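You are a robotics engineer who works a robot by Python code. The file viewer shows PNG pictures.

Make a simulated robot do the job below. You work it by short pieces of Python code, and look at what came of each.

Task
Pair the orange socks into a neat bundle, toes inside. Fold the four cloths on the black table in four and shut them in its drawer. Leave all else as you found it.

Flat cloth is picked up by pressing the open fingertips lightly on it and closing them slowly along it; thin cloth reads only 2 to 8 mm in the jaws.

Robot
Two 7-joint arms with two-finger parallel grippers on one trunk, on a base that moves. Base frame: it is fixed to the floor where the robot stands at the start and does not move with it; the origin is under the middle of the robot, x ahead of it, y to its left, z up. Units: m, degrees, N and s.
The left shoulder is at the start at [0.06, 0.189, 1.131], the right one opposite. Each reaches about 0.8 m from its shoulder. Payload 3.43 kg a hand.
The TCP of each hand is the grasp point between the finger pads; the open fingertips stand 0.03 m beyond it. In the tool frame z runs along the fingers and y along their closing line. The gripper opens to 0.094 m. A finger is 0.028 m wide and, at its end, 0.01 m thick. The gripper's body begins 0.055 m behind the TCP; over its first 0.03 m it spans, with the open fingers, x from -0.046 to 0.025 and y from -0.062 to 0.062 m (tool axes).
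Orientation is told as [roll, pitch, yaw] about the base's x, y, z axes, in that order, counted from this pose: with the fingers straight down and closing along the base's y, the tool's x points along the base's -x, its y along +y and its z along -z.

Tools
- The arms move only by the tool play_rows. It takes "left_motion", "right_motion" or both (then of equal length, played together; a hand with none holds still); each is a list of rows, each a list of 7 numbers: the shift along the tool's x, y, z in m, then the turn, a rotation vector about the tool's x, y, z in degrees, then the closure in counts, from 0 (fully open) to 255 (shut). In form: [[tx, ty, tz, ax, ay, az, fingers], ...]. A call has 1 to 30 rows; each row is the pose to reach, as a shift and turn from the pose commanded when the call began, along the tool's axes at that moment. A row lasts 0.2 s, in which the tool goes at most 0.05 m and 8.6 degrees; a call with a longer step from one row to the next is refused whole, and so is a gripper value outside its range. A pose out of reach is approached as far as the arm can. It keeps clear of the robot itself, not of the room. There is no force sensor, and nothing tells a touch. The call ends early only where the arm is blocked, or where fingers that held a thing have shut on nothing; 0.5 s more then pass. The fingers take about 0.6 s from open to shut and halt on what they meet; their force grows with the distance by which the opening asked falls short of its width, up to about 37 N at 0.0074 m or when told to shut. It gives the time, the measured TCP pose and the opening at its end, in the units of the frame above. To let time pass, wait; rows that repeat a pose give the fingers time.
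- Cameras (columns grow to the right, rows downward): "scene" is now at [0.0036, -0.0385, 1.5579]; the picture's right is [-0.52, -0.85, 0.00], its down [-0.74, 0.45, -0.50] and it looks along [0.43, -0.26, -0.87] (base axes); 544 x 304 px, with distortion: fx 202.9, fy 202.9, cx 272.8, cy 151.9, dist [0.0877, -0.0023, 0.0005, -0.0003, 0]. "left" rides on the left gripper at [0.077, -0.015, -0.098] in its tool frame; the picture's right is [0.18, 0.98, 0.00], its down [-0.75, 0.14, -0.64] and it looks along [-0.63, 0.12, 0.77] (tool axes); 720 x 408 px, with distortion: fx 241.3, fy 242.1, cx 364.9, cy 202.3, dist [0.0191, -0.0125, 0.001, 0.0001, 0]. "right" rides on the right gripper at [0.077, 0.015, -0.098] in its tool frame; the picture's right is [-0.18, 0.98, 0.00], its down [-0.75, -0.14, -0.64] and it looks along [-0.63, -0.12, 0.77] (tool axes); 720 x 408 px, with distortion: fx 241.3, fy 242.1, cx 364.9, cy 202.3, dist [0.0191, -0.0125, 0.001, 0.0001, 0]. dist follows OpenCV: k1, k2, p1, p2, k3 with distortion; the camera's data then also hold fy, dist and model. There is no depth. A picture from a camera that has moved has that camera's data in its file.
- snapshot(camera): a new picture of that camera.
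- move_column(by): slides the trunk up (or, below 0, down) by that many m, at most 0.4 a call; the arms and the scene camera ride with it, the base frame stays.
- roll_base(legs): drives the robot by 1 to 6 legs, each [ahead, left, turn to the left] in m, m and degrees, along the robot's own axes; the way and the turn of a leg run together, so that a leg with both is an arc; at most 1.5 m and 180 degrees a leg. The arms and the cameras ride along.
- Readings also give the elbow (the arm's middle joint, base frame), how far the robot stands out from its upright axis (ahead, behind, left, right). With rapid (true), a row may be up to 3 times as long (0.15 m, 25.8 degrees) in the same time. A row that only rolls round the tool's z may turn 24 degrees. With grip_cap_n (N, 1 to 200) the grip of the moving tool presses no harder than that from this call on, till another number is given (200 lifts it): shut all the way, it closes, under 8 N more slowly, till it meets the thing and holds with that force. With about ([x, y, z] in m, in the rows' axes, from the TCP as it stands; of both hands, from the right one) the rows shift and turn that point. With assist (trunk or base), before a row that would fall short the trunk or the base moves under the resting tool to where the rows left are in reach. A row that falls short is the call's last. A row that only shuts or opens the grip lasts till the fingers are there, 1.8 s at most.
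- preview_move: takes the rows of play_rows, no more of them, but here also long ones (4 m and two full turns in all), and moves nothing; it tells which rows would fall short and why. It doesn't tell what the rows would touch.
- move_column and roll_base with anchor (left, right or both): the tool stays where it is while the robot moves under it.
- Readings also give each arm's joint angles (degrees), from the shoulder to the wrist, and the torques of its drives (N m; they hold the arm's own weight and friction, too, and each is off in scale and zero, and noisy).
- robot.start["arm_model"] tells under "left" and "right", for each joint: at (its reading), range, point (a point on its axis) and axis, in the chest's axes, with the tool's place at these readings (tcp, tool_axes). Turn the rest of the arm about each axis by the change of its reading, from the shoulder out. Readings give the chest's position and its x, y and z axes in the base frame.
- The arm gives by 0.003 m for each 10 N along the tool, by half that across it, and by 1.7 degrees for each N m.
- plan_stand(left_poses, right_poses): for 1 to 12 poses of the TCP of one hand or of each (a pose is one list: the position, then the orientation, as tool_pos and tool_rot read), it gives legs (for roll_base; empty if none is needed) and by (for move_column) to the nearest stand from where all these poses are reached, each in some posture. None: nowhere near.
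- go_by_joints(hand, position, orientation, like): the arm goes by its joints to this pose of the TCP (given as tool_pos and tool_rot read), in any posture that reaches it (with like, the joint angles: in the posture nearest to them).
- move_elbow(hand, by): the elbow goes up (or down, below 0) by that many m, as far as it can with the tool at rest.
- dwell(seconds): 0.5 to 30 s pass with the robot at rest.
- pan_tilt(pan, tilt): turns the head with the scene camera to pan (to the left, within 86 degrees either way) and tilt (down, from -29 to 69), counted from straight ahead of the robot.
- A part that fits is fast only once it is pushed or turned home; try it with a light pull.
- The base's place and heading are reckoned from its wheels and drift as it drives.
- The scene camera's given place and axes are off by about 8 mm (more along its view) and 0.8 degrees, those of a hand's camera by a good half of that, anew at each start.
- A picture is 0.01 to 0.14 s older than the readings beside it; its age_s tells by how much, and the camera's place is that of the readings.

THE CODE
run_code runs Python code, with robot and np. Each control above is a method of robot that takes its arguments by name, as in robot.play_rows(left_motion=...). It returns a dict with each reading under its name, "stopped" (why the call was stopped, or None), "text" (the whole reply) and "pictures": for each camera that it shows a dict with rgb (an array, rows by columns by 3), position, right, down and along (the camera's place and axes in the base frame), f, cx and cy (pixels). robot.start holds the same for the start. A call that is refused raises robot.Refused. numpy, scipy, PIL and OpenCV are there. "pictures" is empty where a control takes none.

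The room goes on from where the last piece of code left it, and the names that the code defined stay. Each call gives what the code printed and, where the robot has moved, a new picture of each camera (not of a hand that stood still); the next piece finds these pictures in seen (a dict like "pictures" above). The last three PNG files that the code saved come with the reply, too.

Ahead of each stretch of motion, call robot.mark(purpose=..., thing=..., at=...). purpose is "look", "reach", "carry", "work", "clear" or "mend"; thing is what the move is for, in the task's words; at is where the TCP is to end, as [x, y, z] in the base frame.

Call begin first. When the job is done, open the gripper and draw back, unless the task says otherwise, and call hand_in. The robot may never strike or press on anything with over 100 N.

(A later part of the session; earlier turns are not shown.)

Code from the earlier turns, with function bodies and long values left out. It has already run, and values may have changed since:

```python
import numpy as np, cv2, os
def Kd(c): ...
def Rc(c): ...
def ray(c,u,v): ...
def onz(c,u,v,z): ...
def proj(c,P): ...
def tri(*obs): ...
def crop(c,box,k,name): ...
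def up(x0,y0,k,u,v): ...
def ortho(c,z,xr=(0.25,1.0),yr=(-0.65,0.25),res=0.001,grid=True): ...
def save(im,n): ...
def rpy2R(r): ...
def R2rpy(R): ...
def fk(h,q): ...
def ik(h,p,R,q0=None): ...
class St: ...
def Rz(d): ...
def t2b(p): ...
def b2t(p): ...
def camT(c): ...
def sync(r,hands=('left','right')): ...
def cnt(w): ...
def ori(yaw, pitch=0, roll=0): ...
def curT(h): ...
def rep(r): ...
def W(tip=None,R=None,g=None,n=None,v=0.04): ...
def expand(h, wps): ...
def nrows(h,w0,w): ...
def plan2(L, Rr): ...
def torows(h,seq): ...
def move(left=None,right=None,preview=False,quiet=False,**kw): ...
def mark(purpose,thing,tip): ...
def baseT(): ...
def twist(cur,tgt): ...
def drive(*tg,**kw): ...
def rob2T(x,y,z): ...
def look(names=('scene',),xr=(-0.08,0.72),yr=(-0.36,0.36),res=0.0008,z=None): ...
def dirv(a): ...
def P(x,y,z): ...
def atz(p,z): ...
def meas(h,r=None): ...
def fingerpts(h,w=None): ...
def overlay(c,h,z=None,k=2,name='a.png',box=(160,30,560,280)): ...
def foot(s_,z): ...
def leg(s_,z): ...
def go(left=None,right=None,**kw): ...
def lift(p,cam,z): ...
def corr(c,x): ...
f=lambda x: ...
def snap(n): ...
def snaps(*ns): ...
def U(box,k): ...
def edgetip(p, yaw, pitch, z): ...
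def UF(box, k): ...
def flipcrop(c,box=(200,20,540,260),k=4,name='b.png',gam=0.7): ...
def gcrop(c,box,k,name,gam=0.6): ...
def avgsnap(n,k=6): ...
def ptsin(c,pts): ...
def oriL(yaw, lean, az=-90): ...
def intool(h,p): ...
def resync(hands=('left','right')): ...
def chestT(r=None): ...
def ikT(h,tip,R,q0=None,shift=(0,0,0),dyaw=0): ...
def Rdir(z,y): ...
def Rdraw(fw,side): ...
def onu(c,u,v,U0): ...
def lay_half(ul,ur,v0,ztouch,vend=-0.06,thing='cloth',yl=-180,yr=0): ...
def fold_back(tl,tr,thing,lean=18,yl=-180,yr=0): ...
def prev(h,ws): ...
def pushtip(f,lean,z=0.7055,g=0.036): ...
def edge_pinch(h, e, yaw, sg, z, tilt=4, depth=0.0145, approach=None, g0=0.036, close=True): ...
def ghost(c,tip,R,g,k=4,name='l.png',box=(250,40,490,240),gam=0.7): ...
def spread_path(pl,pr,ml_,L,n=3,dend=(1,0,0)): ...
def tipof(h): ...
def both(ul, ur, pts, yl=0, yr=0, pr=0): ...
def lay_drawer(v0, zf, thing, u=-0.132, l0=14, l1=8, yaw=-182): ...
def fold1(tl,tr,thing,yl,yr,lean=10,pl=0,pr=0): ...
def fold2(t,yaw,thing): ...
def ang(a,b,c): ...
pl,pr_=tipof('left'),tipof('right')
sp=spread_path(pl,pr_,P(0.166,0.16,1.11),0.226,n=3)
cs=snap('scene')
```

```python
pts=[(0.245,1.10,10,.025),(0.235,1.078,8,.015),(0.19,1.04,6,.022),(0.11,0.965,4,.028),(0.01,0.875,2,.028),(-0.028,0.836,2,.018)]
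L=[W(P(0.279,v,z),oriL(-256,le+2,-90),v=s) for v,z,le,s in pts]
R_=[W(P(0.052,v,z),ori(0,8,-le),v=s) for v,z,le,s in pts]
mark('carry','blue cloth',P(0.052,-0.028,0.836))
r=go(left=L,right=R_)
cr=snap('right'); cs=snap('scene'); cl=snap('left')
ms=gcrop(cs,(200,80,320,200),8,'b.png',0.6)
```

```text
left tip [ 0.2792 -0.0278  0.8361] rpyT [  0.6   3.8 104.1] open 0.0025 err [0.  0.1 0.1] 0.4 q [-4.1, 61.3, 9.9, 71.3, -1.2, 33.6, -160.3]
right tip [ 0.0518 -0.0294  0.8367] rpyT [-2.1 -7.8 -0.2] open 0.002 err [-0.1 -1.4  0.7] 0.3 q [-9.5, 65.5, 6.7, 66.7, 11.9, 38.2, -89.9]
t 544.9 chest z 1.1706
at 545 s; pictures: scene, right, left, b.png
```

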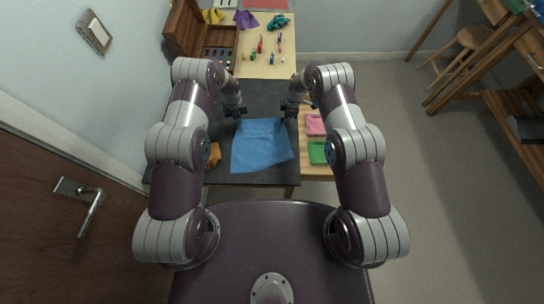

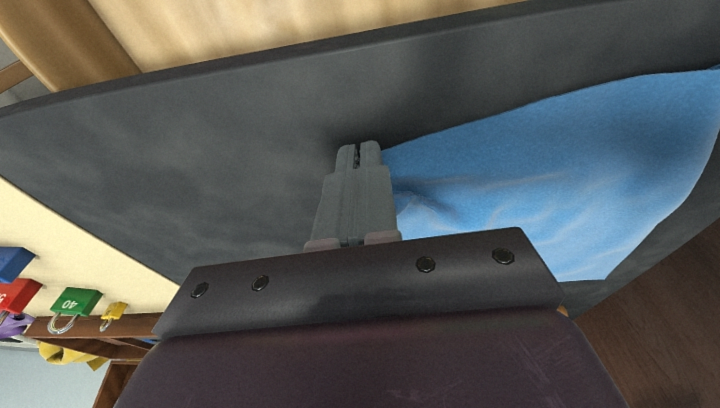

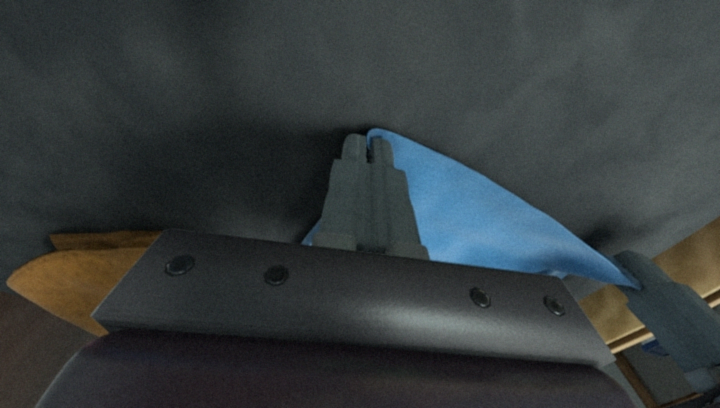

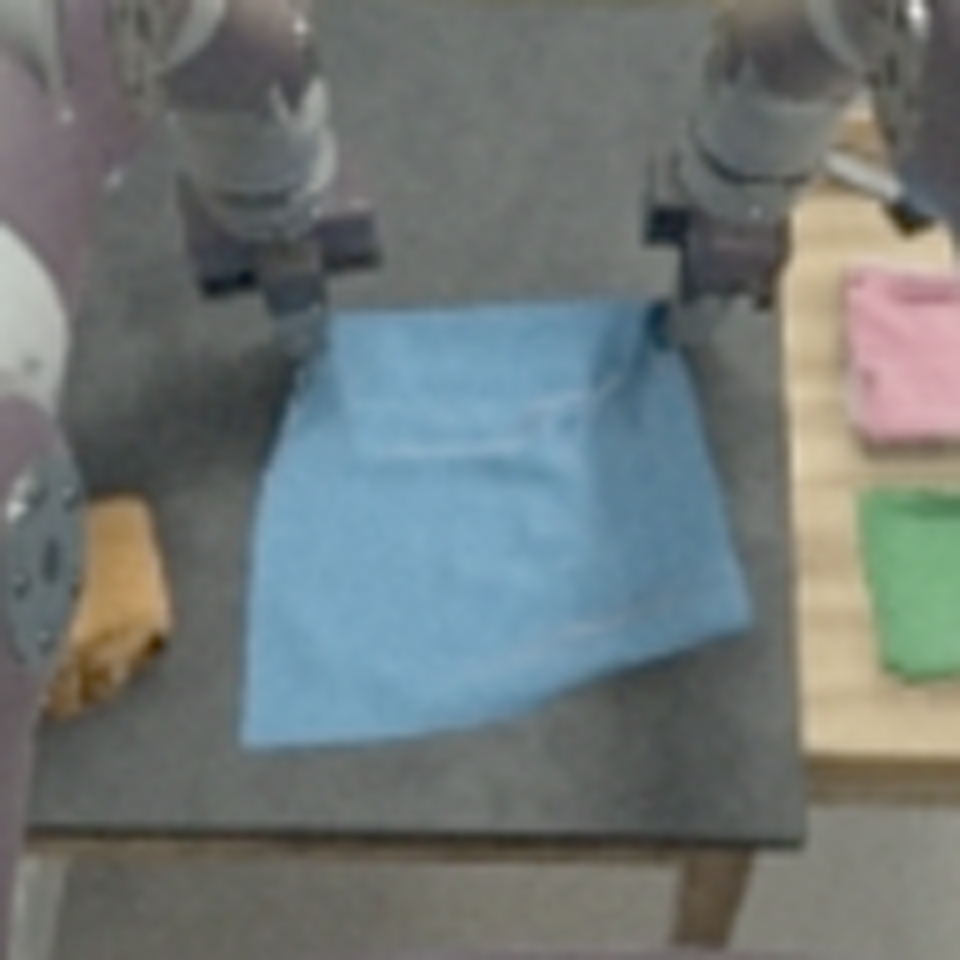

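```python
a=ortho(cs,0.823,(-0.03,0.36),(-0.1,0.29),0.0005); b=ortho(cr,0.823,(-0.03,0.36),(-0.1,0.29),0.0005)
save(np.hstack([a,b]),'a.png')
flipcrop(cr,(480,30,720,300),4,'b.png',0.8)
for p in ((243,748),(520,712),(750,622),(680,350),(330,318),(295,385)): print(p,onz(cs,*ms(*p),0.823))
```

```text
(243, 748) [0.2946 0.2253 0.823 ]
(520, 712) [0.151  0.2073 0.823 ]
(750, 622) [0.0262 0.1561 0.823 ]
(680, 350) [ 0.0566 -0.0235  0.823 ]
(330, 318) [ 0.2649 -0.0487  0.823 ]
(295, 385) [ 0.2827 -0.0009  0.823 ]
at 545 s; pictures: a.png, b.png
```

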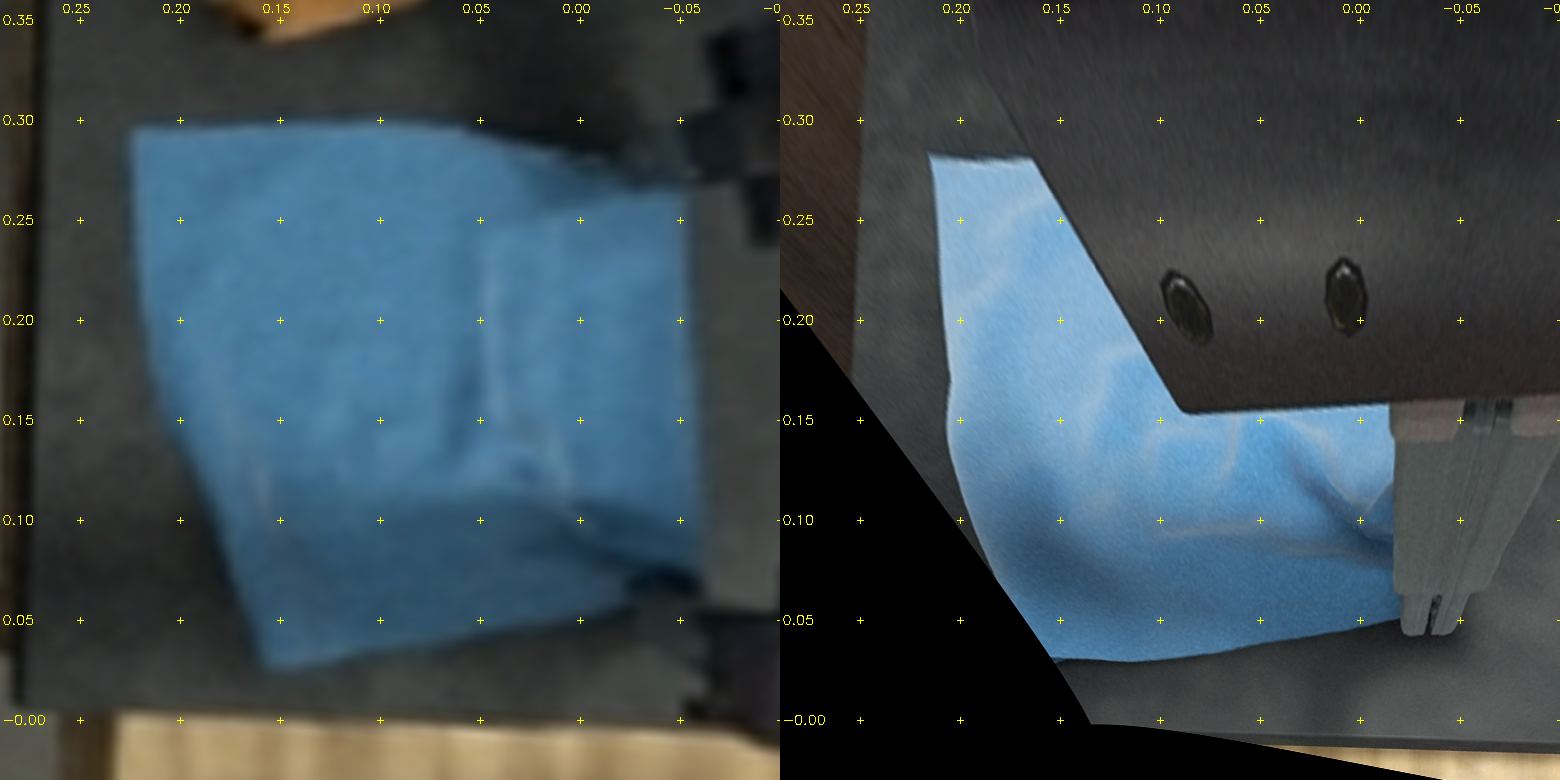

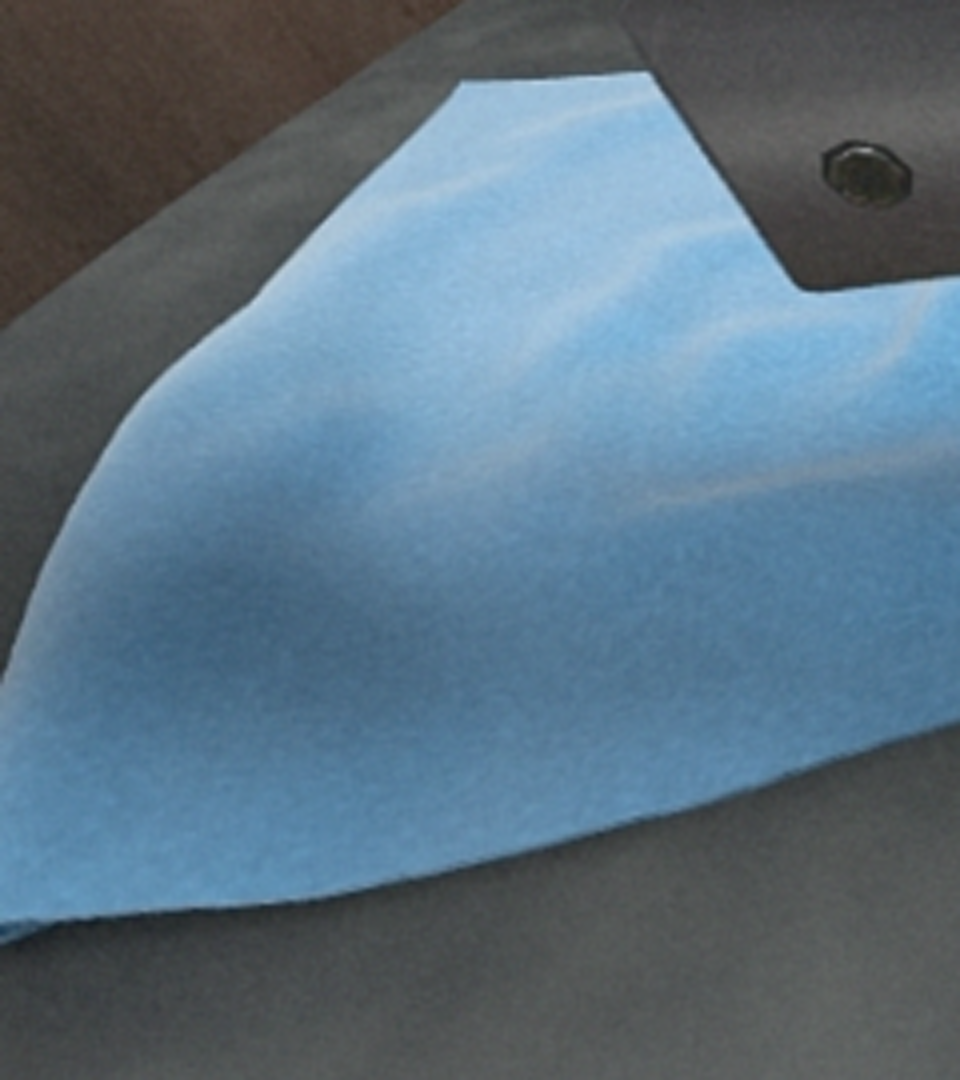

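```python
print([j['range'] for j in robot.start['arm_model']['right']['joints']] if 'joints' in robot.start['arm_model']['right'] else robot.start['arm_model']['right'].keys())
for vv,zz in ((0.245,1.10),(0.265,1.10),(0.29,1.10)):
  for yaw,roll in ((0,0),(15,0),(15,8),(25,12)):
    ws=[W(P(0.052,0.04,0.95),ori(0,8,-2)),W(P(0.052,0.15,1.08),ori(yaw/2,10,roll/2)),W(P(0.052,vv,zz),ori(yaw,12,roll)),W(P(0.052,vv-0.02,zz-0.03))]
    print(vv,yaw,roll,prev('right',ws)[:130])
  ws=[W(P(0.279,0.04,0.95),oriL(-256,5)),W(P(0.279,0.15,1.08),oriL(-256,8)),W(P(0.279,vv,zz),oriL(-256,12)),W(P(0.279,vv-0.02,zz-0.03))]
  print(vv,'left',prev('left',ws)[:130])
```

```text
dict_keys(['at', 'range', 'point', 'axis', 'slides', 'tcp', 'tool_axes'])
0.245 0 0 every row is in reach
0.245 15 0 every row is in reach
0.245 15 8 right hand would fall short: row 12 (row 12: joint 6 at its end (1 is at the shoulder); short by 0.031 m and 3.0 degrees; another 
0.245 25 12 right hand would fall short: row 9, 10, 11, 12, 13 (row 9: joint 6 at its end (1 is at the shoulder); short by 0.011 m and 1.0 deg
0.245 left every row is in reach
0.265 0 0 every row is in reach
0.265 15 0 every row is in reach
0.265 15 8 every row is in reach
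0.265 25 12 right hand would fall short: row 9, 10, 11, 12, 13 (row 9: joint 6 at its end (1 is at the shoulder); short by 0.011 m and 1.0 deg
0.265 left every row is in reach
0.29 0 0 every row is in reach
0.29 15 0 every row is in reach
0.29 15 8 every row is in reach
0.29 25 12 right hand would fall short: row 9, 10, 11, 12, 13 (row 9: joint 6 at its end (1 is at the shoulder); short by 0.011 m and 1.0 deg
0.29 left left hand would fall short: row 13 (row 13: joint 2, 4 at its end (1 is at the shoulder); short by 0.02 m and 1.0 degrees; another
at 545 s; pictures: scene
```

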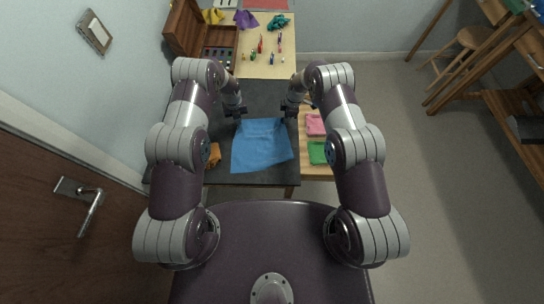

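```python
mark('mend','blue cloth',P(0.052,0.255,1.112))
pts=[(0.02,0.93,.025),(0.11,1.04,.032),(0.20,1.105,.028),(0.255,1.112,.018)]
L=[W(P(0.279,v,z),oriL(-256,le,-90),v=s) for (v,z,s),le in zip(pts,(5,8,11,12))]
R_=[W(P(0.053,v,z),ori(y,p,ro),v=s) for (v,z,s),(y,p,ro) in zip(pts,((2,9,-2),(7,10,0),(13,12,2),(15,12,3)))]
r=go(left=L,right=R_)
cr=snap('right'); cs=snap('scene'); cl=snap('left')
ms=gcrop(cs,(190,80,330,220),7,'b.png',0.6)
```

```text
left tip [0.2785 0.2557 1.1121] rpyT [  2.8  11.8 104. ] open 0.0025 err [-0.6  0.8  0.1] 0.3 q [-12.3, -19.0, 6.6, 140.9, -4.4, 39.8, -150.3]
right tip [0.0538 0.255  1.1118] rpyT [  2.8 -12.2  14.9] open 0.002 err [ 0.7  0.  -0.2] 0.3 q [-15.6, -5.2, 9.3, 124.8, 14.9, 54.8, -99.2]
t 549.1 chest z 1.1704
at 549 s; pictures: scene, right, left, b.png
```

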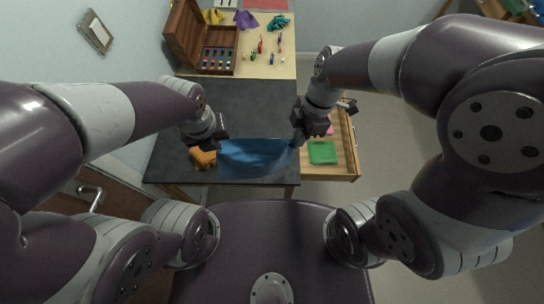

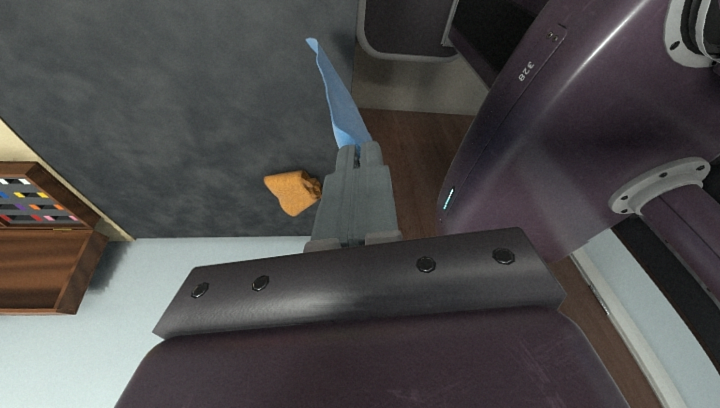

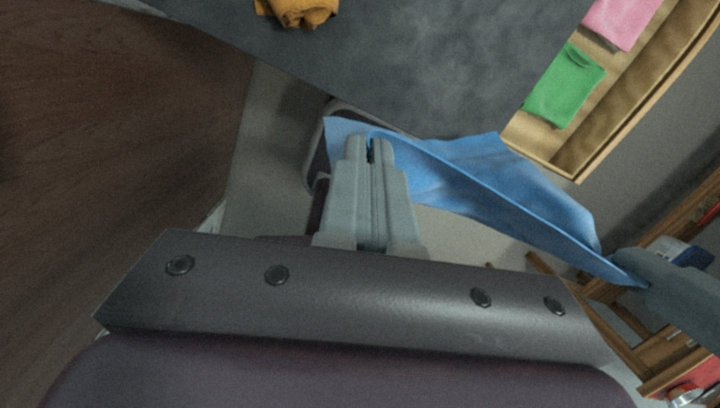

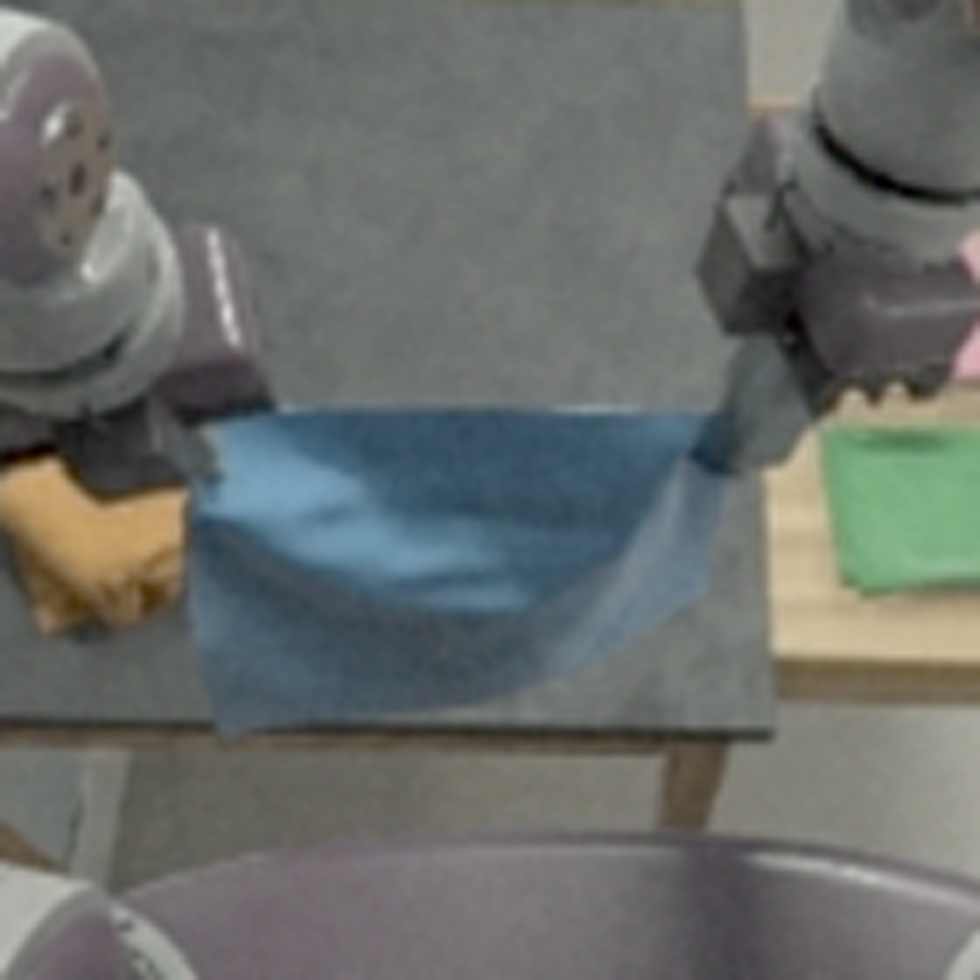

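```python
print('D', tri((cr,310,39),(cl,499,132),(cs,*ms(698,595))), tri((cr,310,39),(cl,499,132)))
print("W'", tri((cl,324,117),(cs,*ms(225,738))))
flipcrop(cr,(280,20,400,170),7,'a.png',0.7)
flipcrop(cl,(300,90,660,300),4,'c.png',0.7)
```

```text
D (array([0.0539, 0.2079, 0.8844]), [0.0055, 0.0107, 0.0105]) (array([0.0566, 0.2036, 0.8936]), [0.0056, 0.0056])
W' (array([0.3119, 0.2889, 0.8595]), [0.0025, 0.0025])
at 549 s; pictures: a.png, c.png
```

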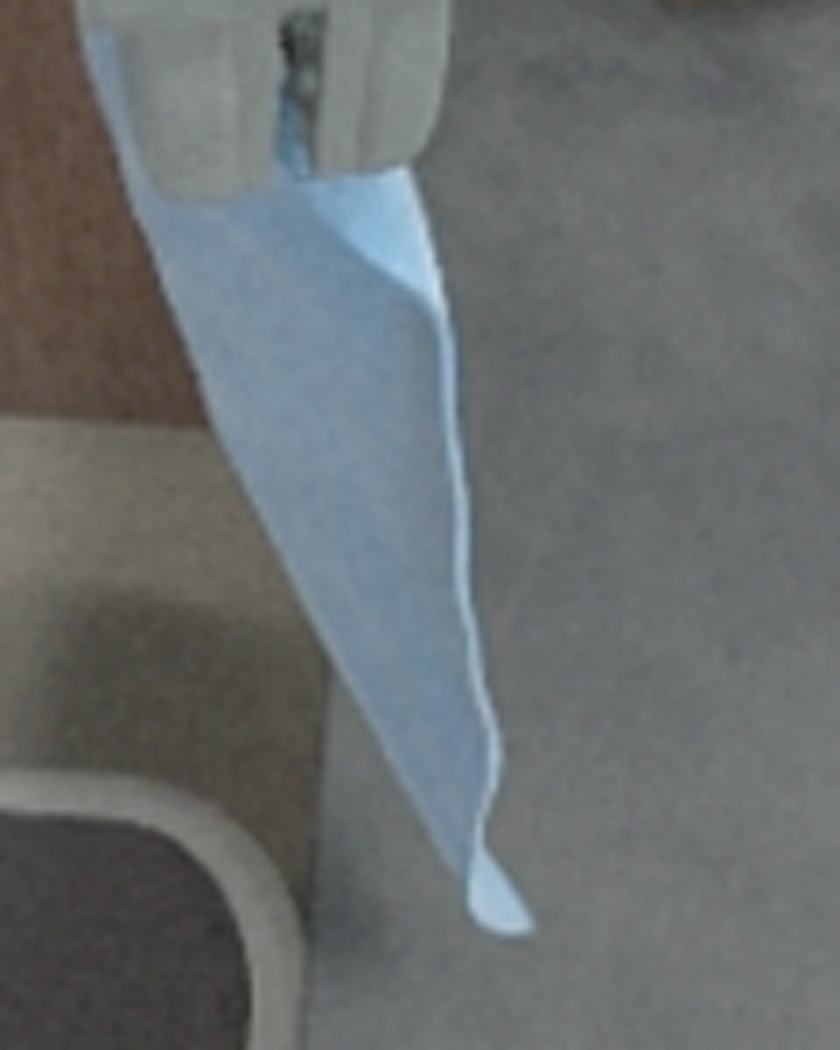

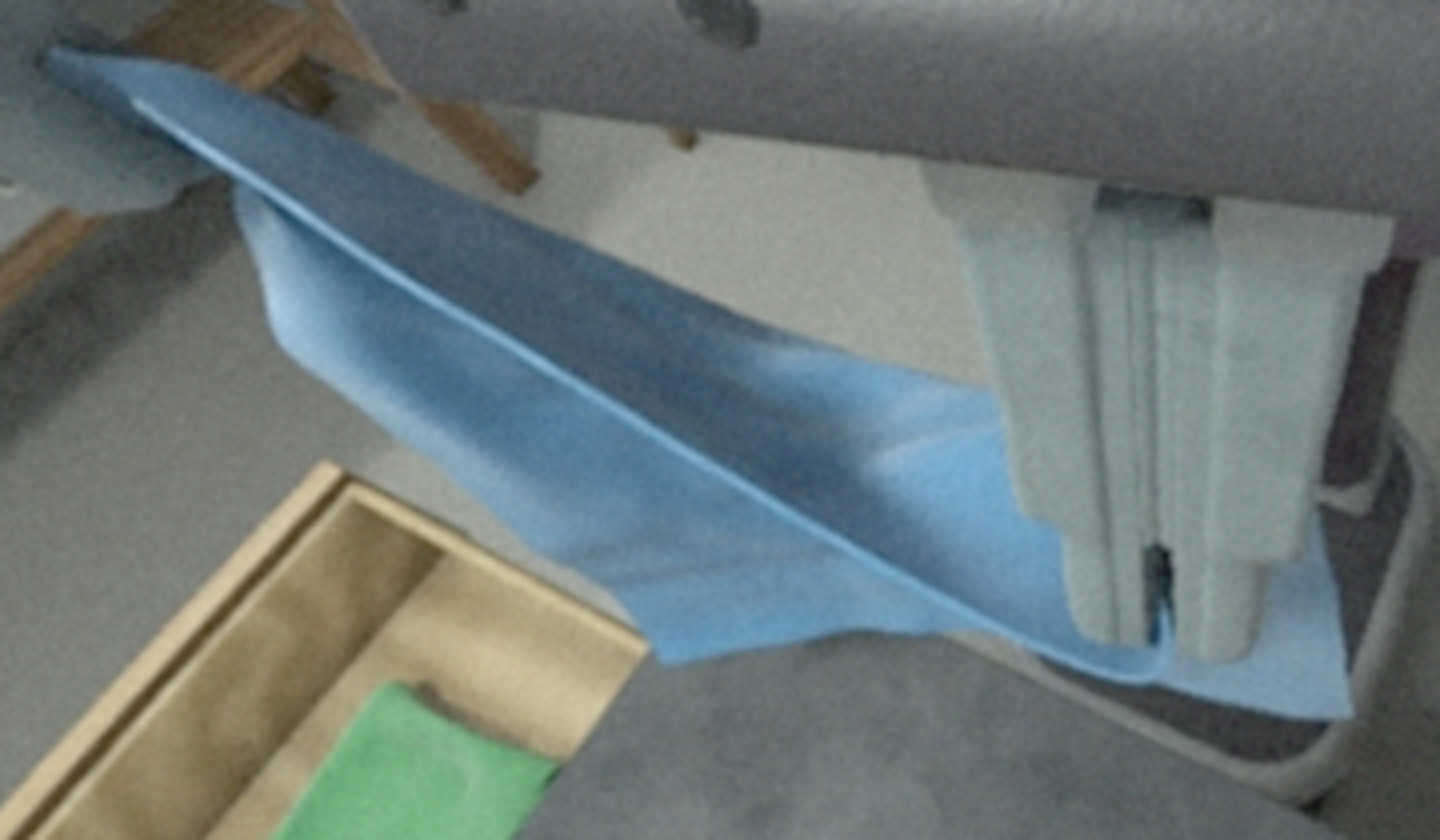

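```python
pts=[(0.258,1.072,1.048,.015),(0.20,1.064,1.038,.02),(0.125,1.055,1.03,.022),(0.05,1.012,0.995,.025),(-0.012,0.93,0.92,.025),(-0.038,0.836,0.836,.022)]
L=[W(P(0.279,v,zl),oriL(-256,le,-90),v=s) for (v,zl,zr,s),le in zip(pts,(12,11,9,7,5,4))]
R_=[W(P(0.053,v,zr),ori(y,p,ro),v=s) for (v,zl,zr,s),(y,p,ro) in zip(pts,((15,12,2),(12,12,0),(8,11,-2),(4,10,-2),(2,9,-2),(0,8,-2)))]
mark('carry','blue cloth',P(0.053,-0.038,0.836))
r=go(left=L,right=R_)
cr=snap('right'); cs=snap('scene'); cl=snap('left')
ms=gcrop(cs,(200,80,320,200),8,'b.png',0.6)
a=ortho(cs,0.823,(-0.03,0.36),(-0.1,0.29),0.0005); b=ortho(cr,0.823,(-0.03,0.36),(-0.1,0.29),0.0005)
save(np.hstack([a,b]),'a.png')
```

```text
left tip [ 0.2791 -0.0378  0.8365] rpyT [  0.9   4.1 103.8] open 0.0025 err [0.  0.3 0.5] 0.3 q [-4.0, 62.6, 9.4, 68.5, -0.9, 35.1, -161.0]
right tip [ 0.0527 -0.0392  0.8373] rpyT [-2.  -8.2 -0.1] open 0.002 err [-0.4 -1.2  1.3] 0.2 q [-9.3, 66.0, 9.2, 60.8, 11.8, 41.1, -89.8]
t 555.1 chest z 1.1707
at 555 s; pictures: scene, right, left, b.png, a.png
```

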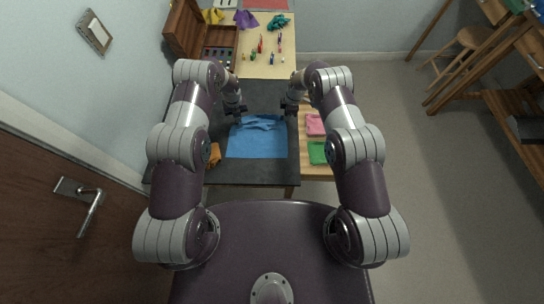

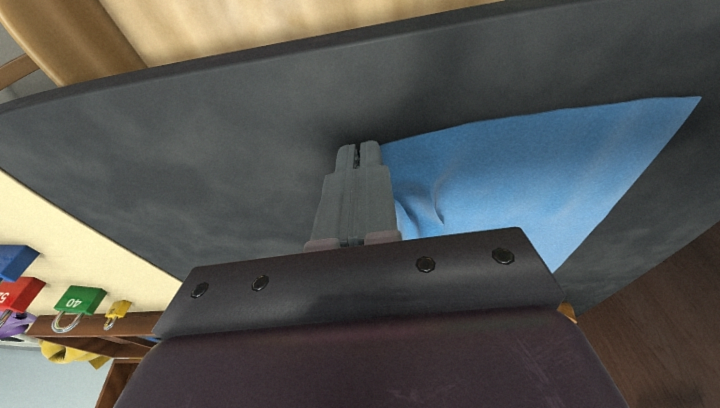

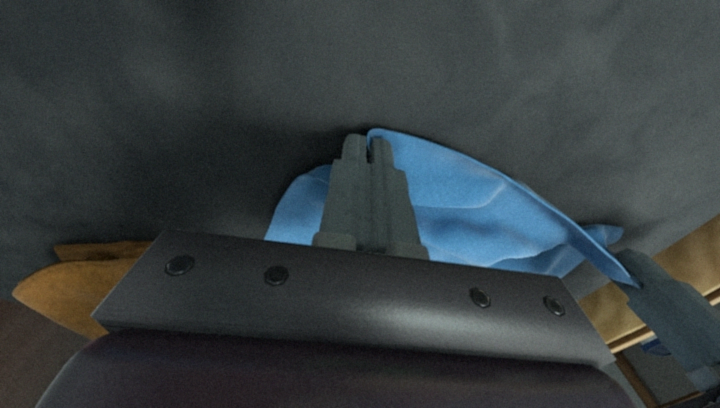

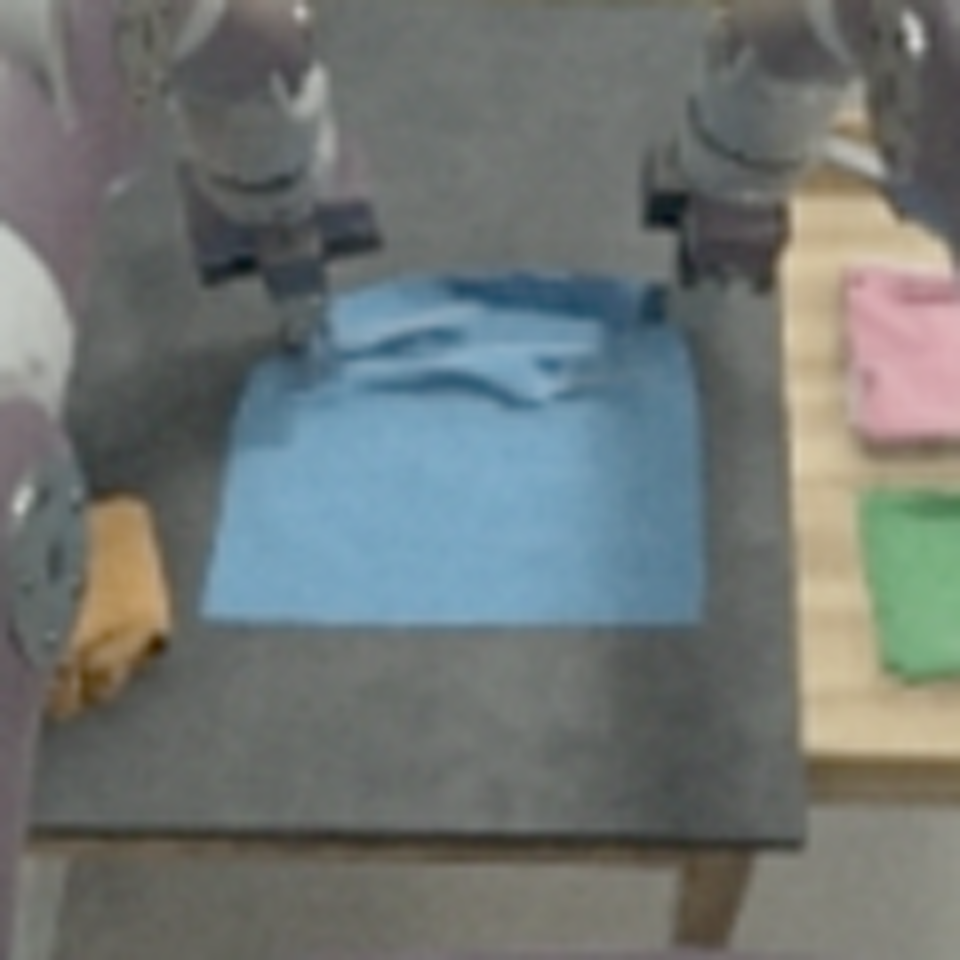

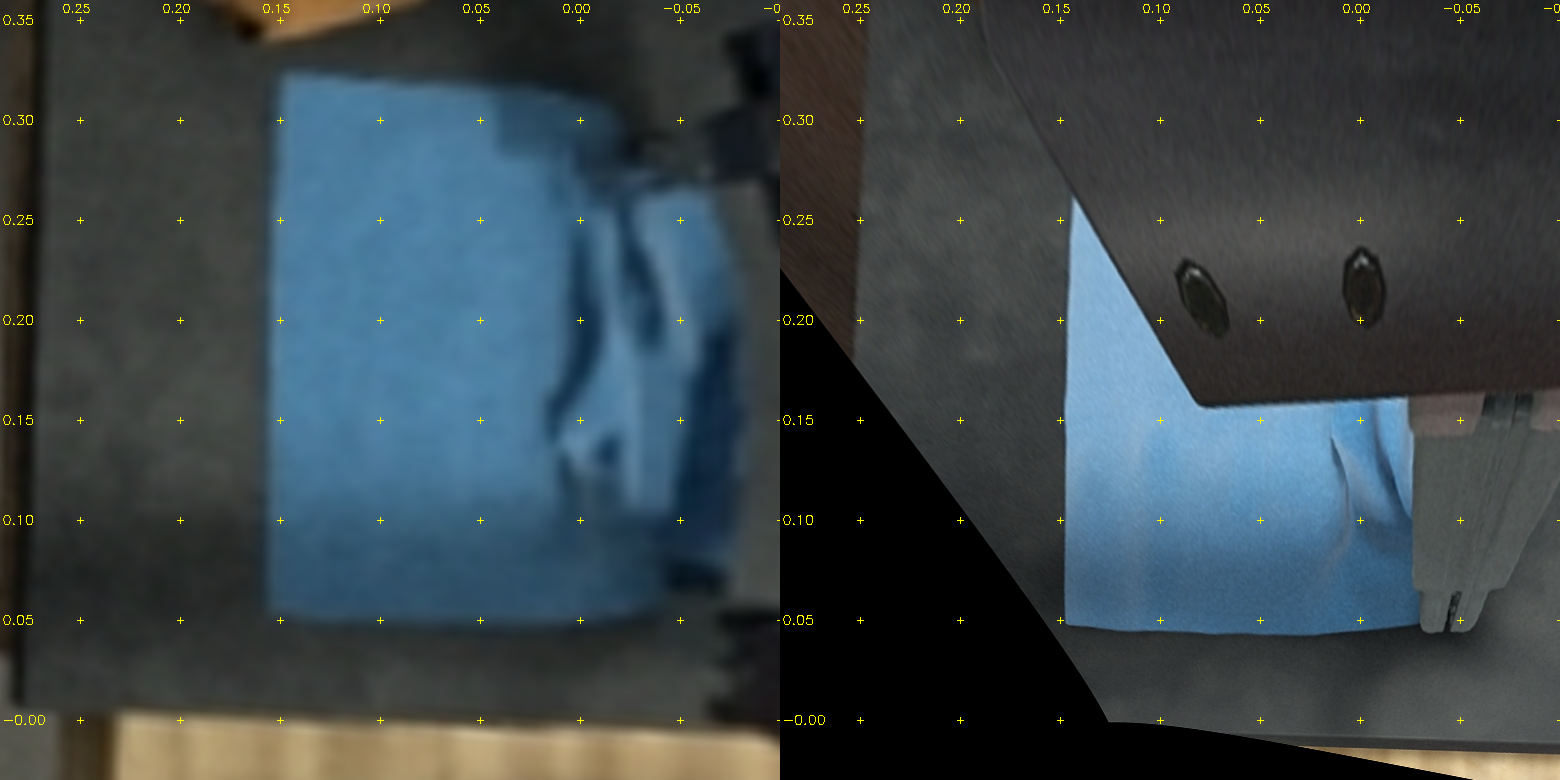

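```python
L=[W(P(0.281,-0.07,0.845),oriL(-256,14,-90),v=0.015),W(P(0.285,-0.098,0.834),oriL(-256,22,-90),v=0.012),W(P(0.287,-0.099,0.833),g=0.012,n=3),W(P(0.325,-0.112,0.832),oriL(-256,27,-90),v=0.014),W(P(0.335,-0.09,0.875),oriL(-250,22,-90),g=0.03,v=0.02)]
R_=[W(P(0.054,-0.064,0.845),ori(0,8,-12),v=0.015),W(P(0.056,-0.086,0.835),ori(0,8,-20),v=0.012),W(P(0.056,-0.088,0.835),g=0.012,n=3),W(P(0.05,-0.128,0.835),ori(0,8,-30),v=0.014),W(P(0.05,-0.11,0.878),ori(0,6,-25),g=0.03,v=0.02)]
print(prev('left',L)); print(prev('right',R_))
```

```text
every row is in reach
every row is in reach
at 555 s; pictures: scene
```

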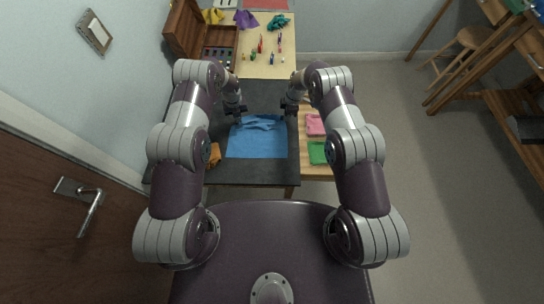

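```python
mark('carry','blue cloth',P(0.056,-0.086,0.835))
r=go(left=L[:2],right=R_[:2])
cr=snap('right'); cs=snap('scene'); cl=snap('left')
ms=gcrop(cs,(200,80,320,200),8,'b.png',0.6)
```

```text
left tip [ 0.285  -0.0978  0.8352] rpyT [  5.3  21.5 105. ] open 0.0025 err [-0.2  0.2  1.2] 0.3 q [-3.4, 62.1, 12.9, 68.8, -7.2, 14.1, -155.4]
right tip [ 0.0552 -0.0865  0.8363] rpyT [-20.2  -8.1  -0.3] open 0.002 err [-0.8 -0.4  1.3] 0.4 q [-10.4, 61.8, 15.0, 65.3, 13.8, 16.9, -91.0]
t 556.9 chest z 1.1707
at 557 s; pictures: scene, right, left, b.png
```

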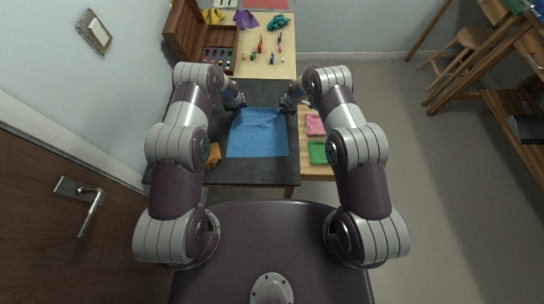

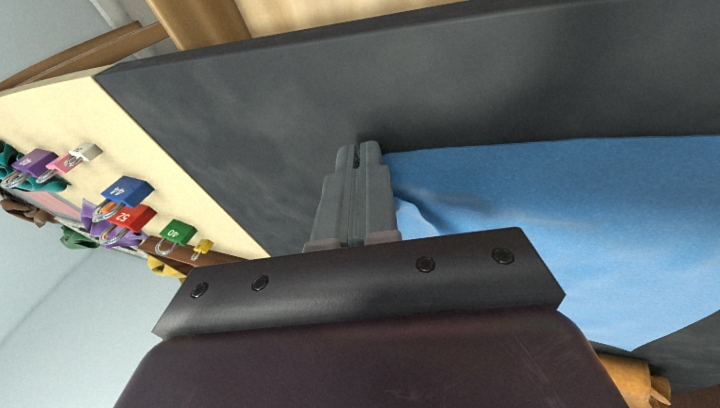

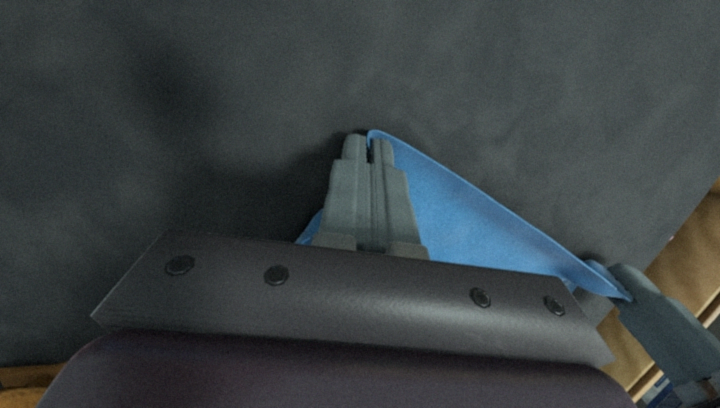

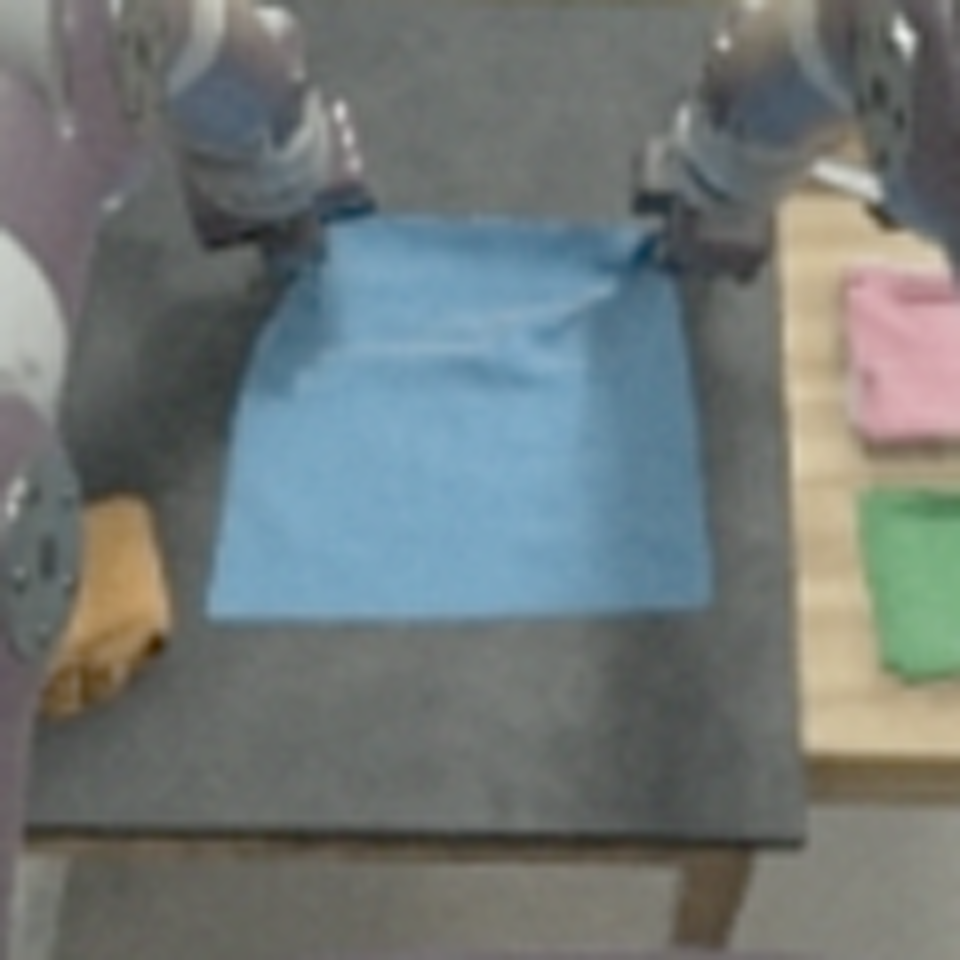

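```python
mark('clear','blue cloth',P(0.05,-0.11,0.878))
r=go(left=L[2:],right=R_[2:],quiet=True)
mark('reach','blue cloth',P(0.064,0.135,0.823))
r=go(left=[W(P(0.32,0.0,0.915),oriL(-220,10,-90),g=0.036,v=0.035),W(P(0.30,0.13,0.885),ori(-180),v=0.035)],
     right=[W(P(0.055,0.0,0.915),ori(0,3,-10),g=0.036,v=0.035),W(P(0.064,0.13,0.885),ori(0),v=0.035)])
cr=snap('right'); cs=snap('scene'); cl=snap('left')
ms=gcrop(cs,(200,80,320,200),8,'b.png',0.6)
a=ortho(cl,0.823,(-0.0,0.36),(-0.16,0.2),0.0005); b=ortho(cr,0.823,(-0.0,0.36),(-0.16,0.2),0.0005)
save(np.hstack([a,b]),'a.png')
```

```text
left tip [0.3004 0.1302 0.8854] rpyT [   0.1    0.2 -180. ] open 0.0357 err [0.3 0.3 0.4] 0.2 q [-2.5, 28.5, 30.2, 102.3, -0.7, 18.9, -86.2]
right tip [0.0643 0.1295 0.8859] rpyT [-0.2 -0.2 -0.1] open 0.0363 err [ 0.2 -0.3  0.9] 0.3 q [-19.7, 36.8, 18.7, 103.5, 0.2, 20.6, -70.9]
t 562.2 chest z 1.1733
at 562 s; pictures: scene, right, left, b.png, a.png
```

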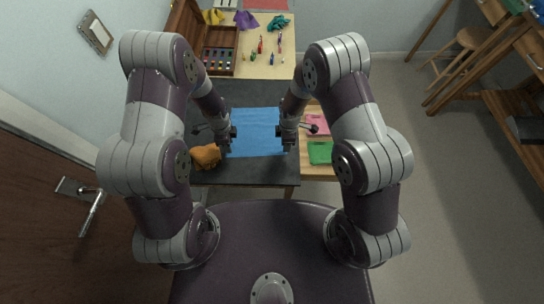

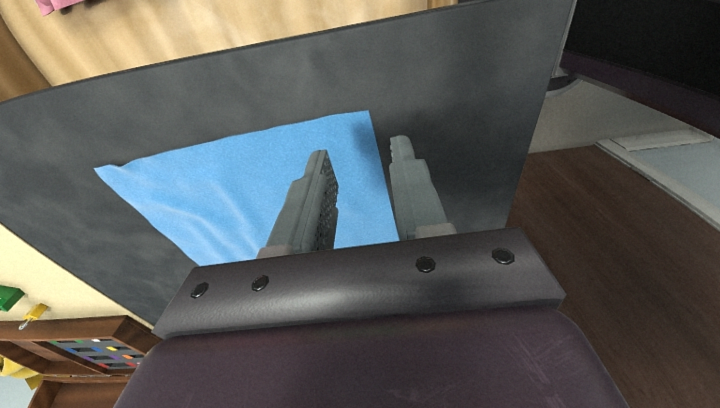

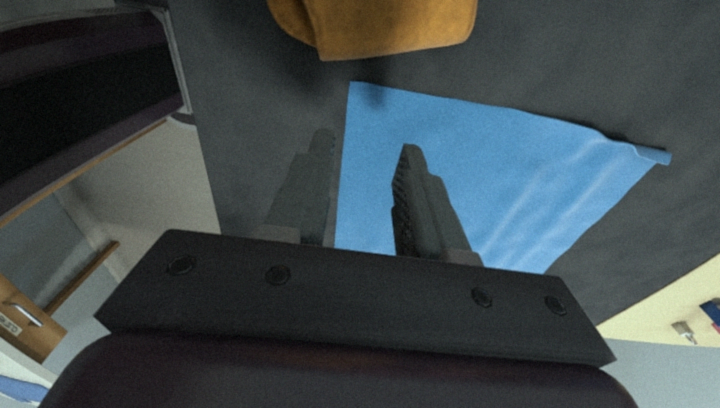

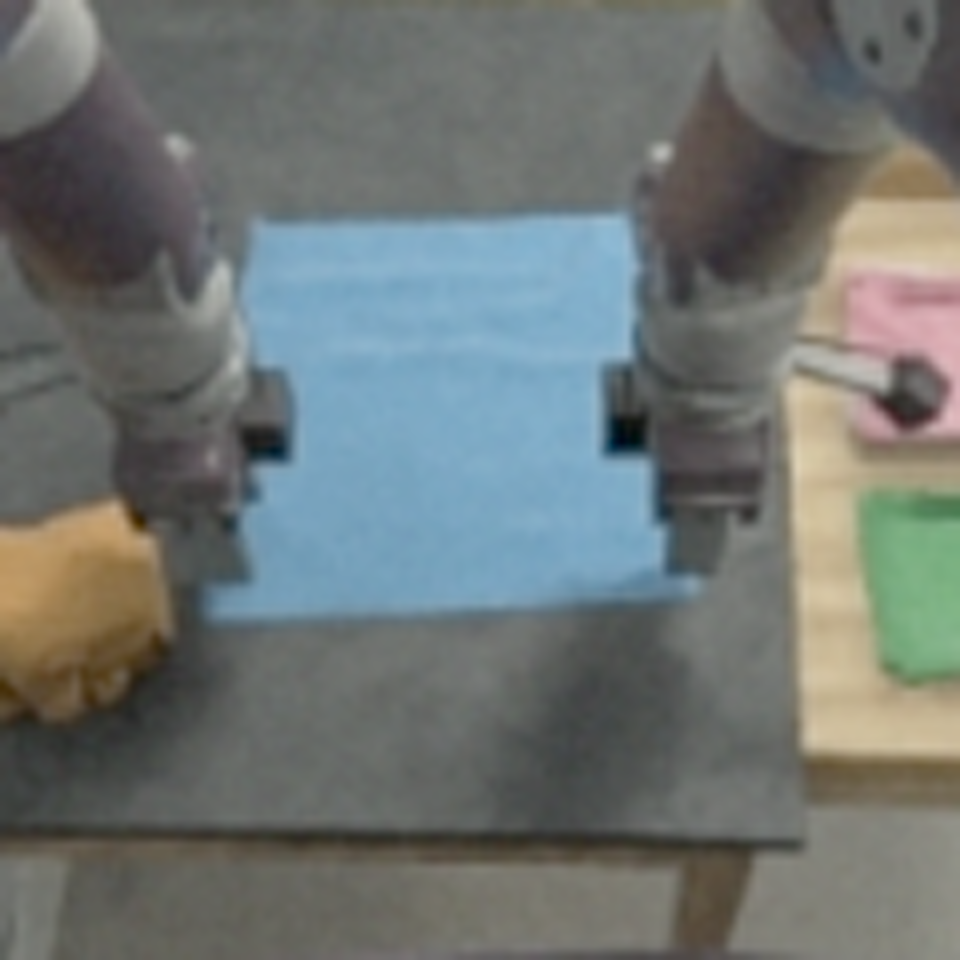

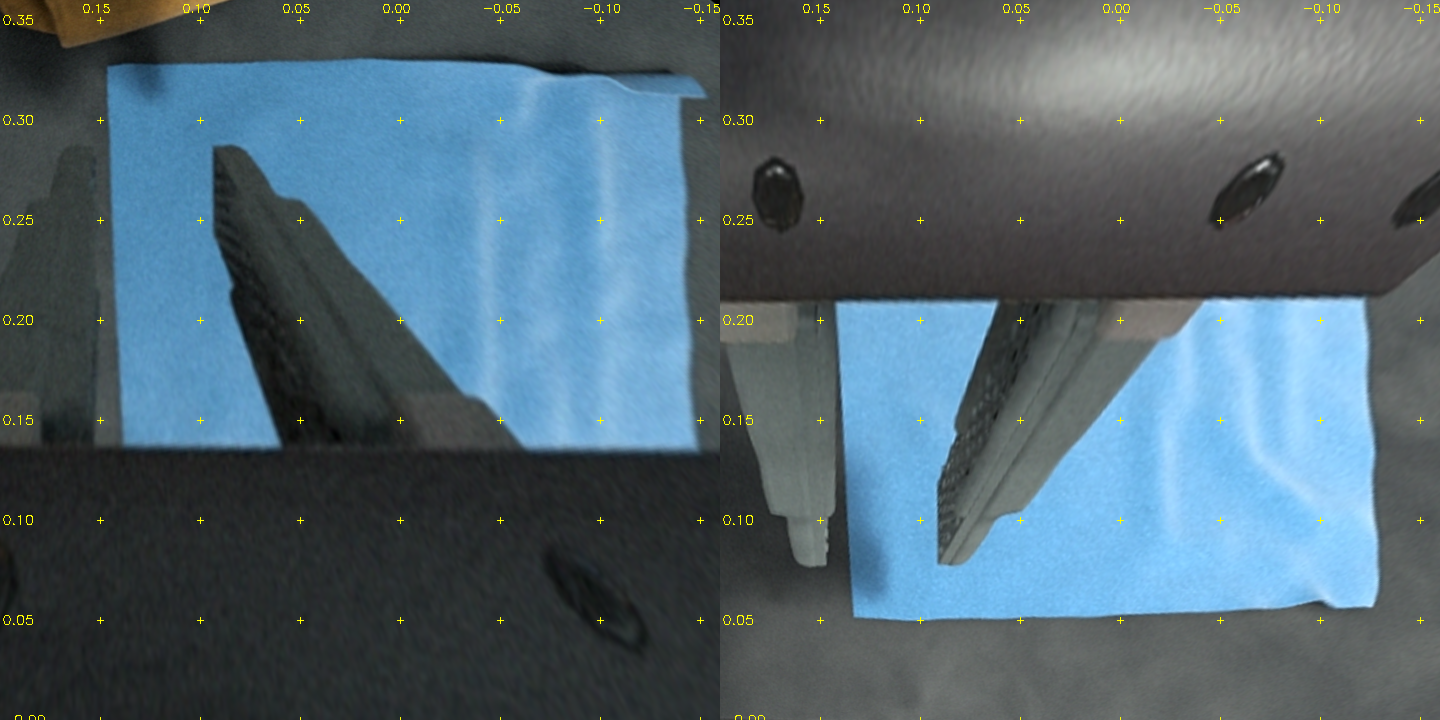

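```python
ml=flipcrop(cl,(560,90,700,210),8,'a.png',0.7)
for n,c,p in (('NL',cl,(350,81)),('FL',cl,(660,163)),('FLtip',cl,(672,153)),('NR',cr,(369,111)),('FR',cr,(95,168))): print(n,onz(c,*p,0.823))
print(onz(cs,*ms(206,620),0.823),onz(cs,*ms(700,596),0.823),onz(cs,*ms(255,218),0.823),onz(cs,*ms(625,212),0.823))
```

```text
NL [0.3269 0.1462 0.823 ]
FL [ 0.3118 -0.144   0.823 ]
FLtip [ 0.3226 -0.1455  0.823 ]
NR [0.0528 0.1339 0.823 ]
FR [ 0.0572 -0.1245  0.823 ]
[0.3213 0.1502 0.823 ] [0.0524 0.1391 0.823 ] [ 0.3156 -0.1263  0.823 ] [ 0.0864 -0.1297  0.823 ]
at 562 s; pictures: a.png
```

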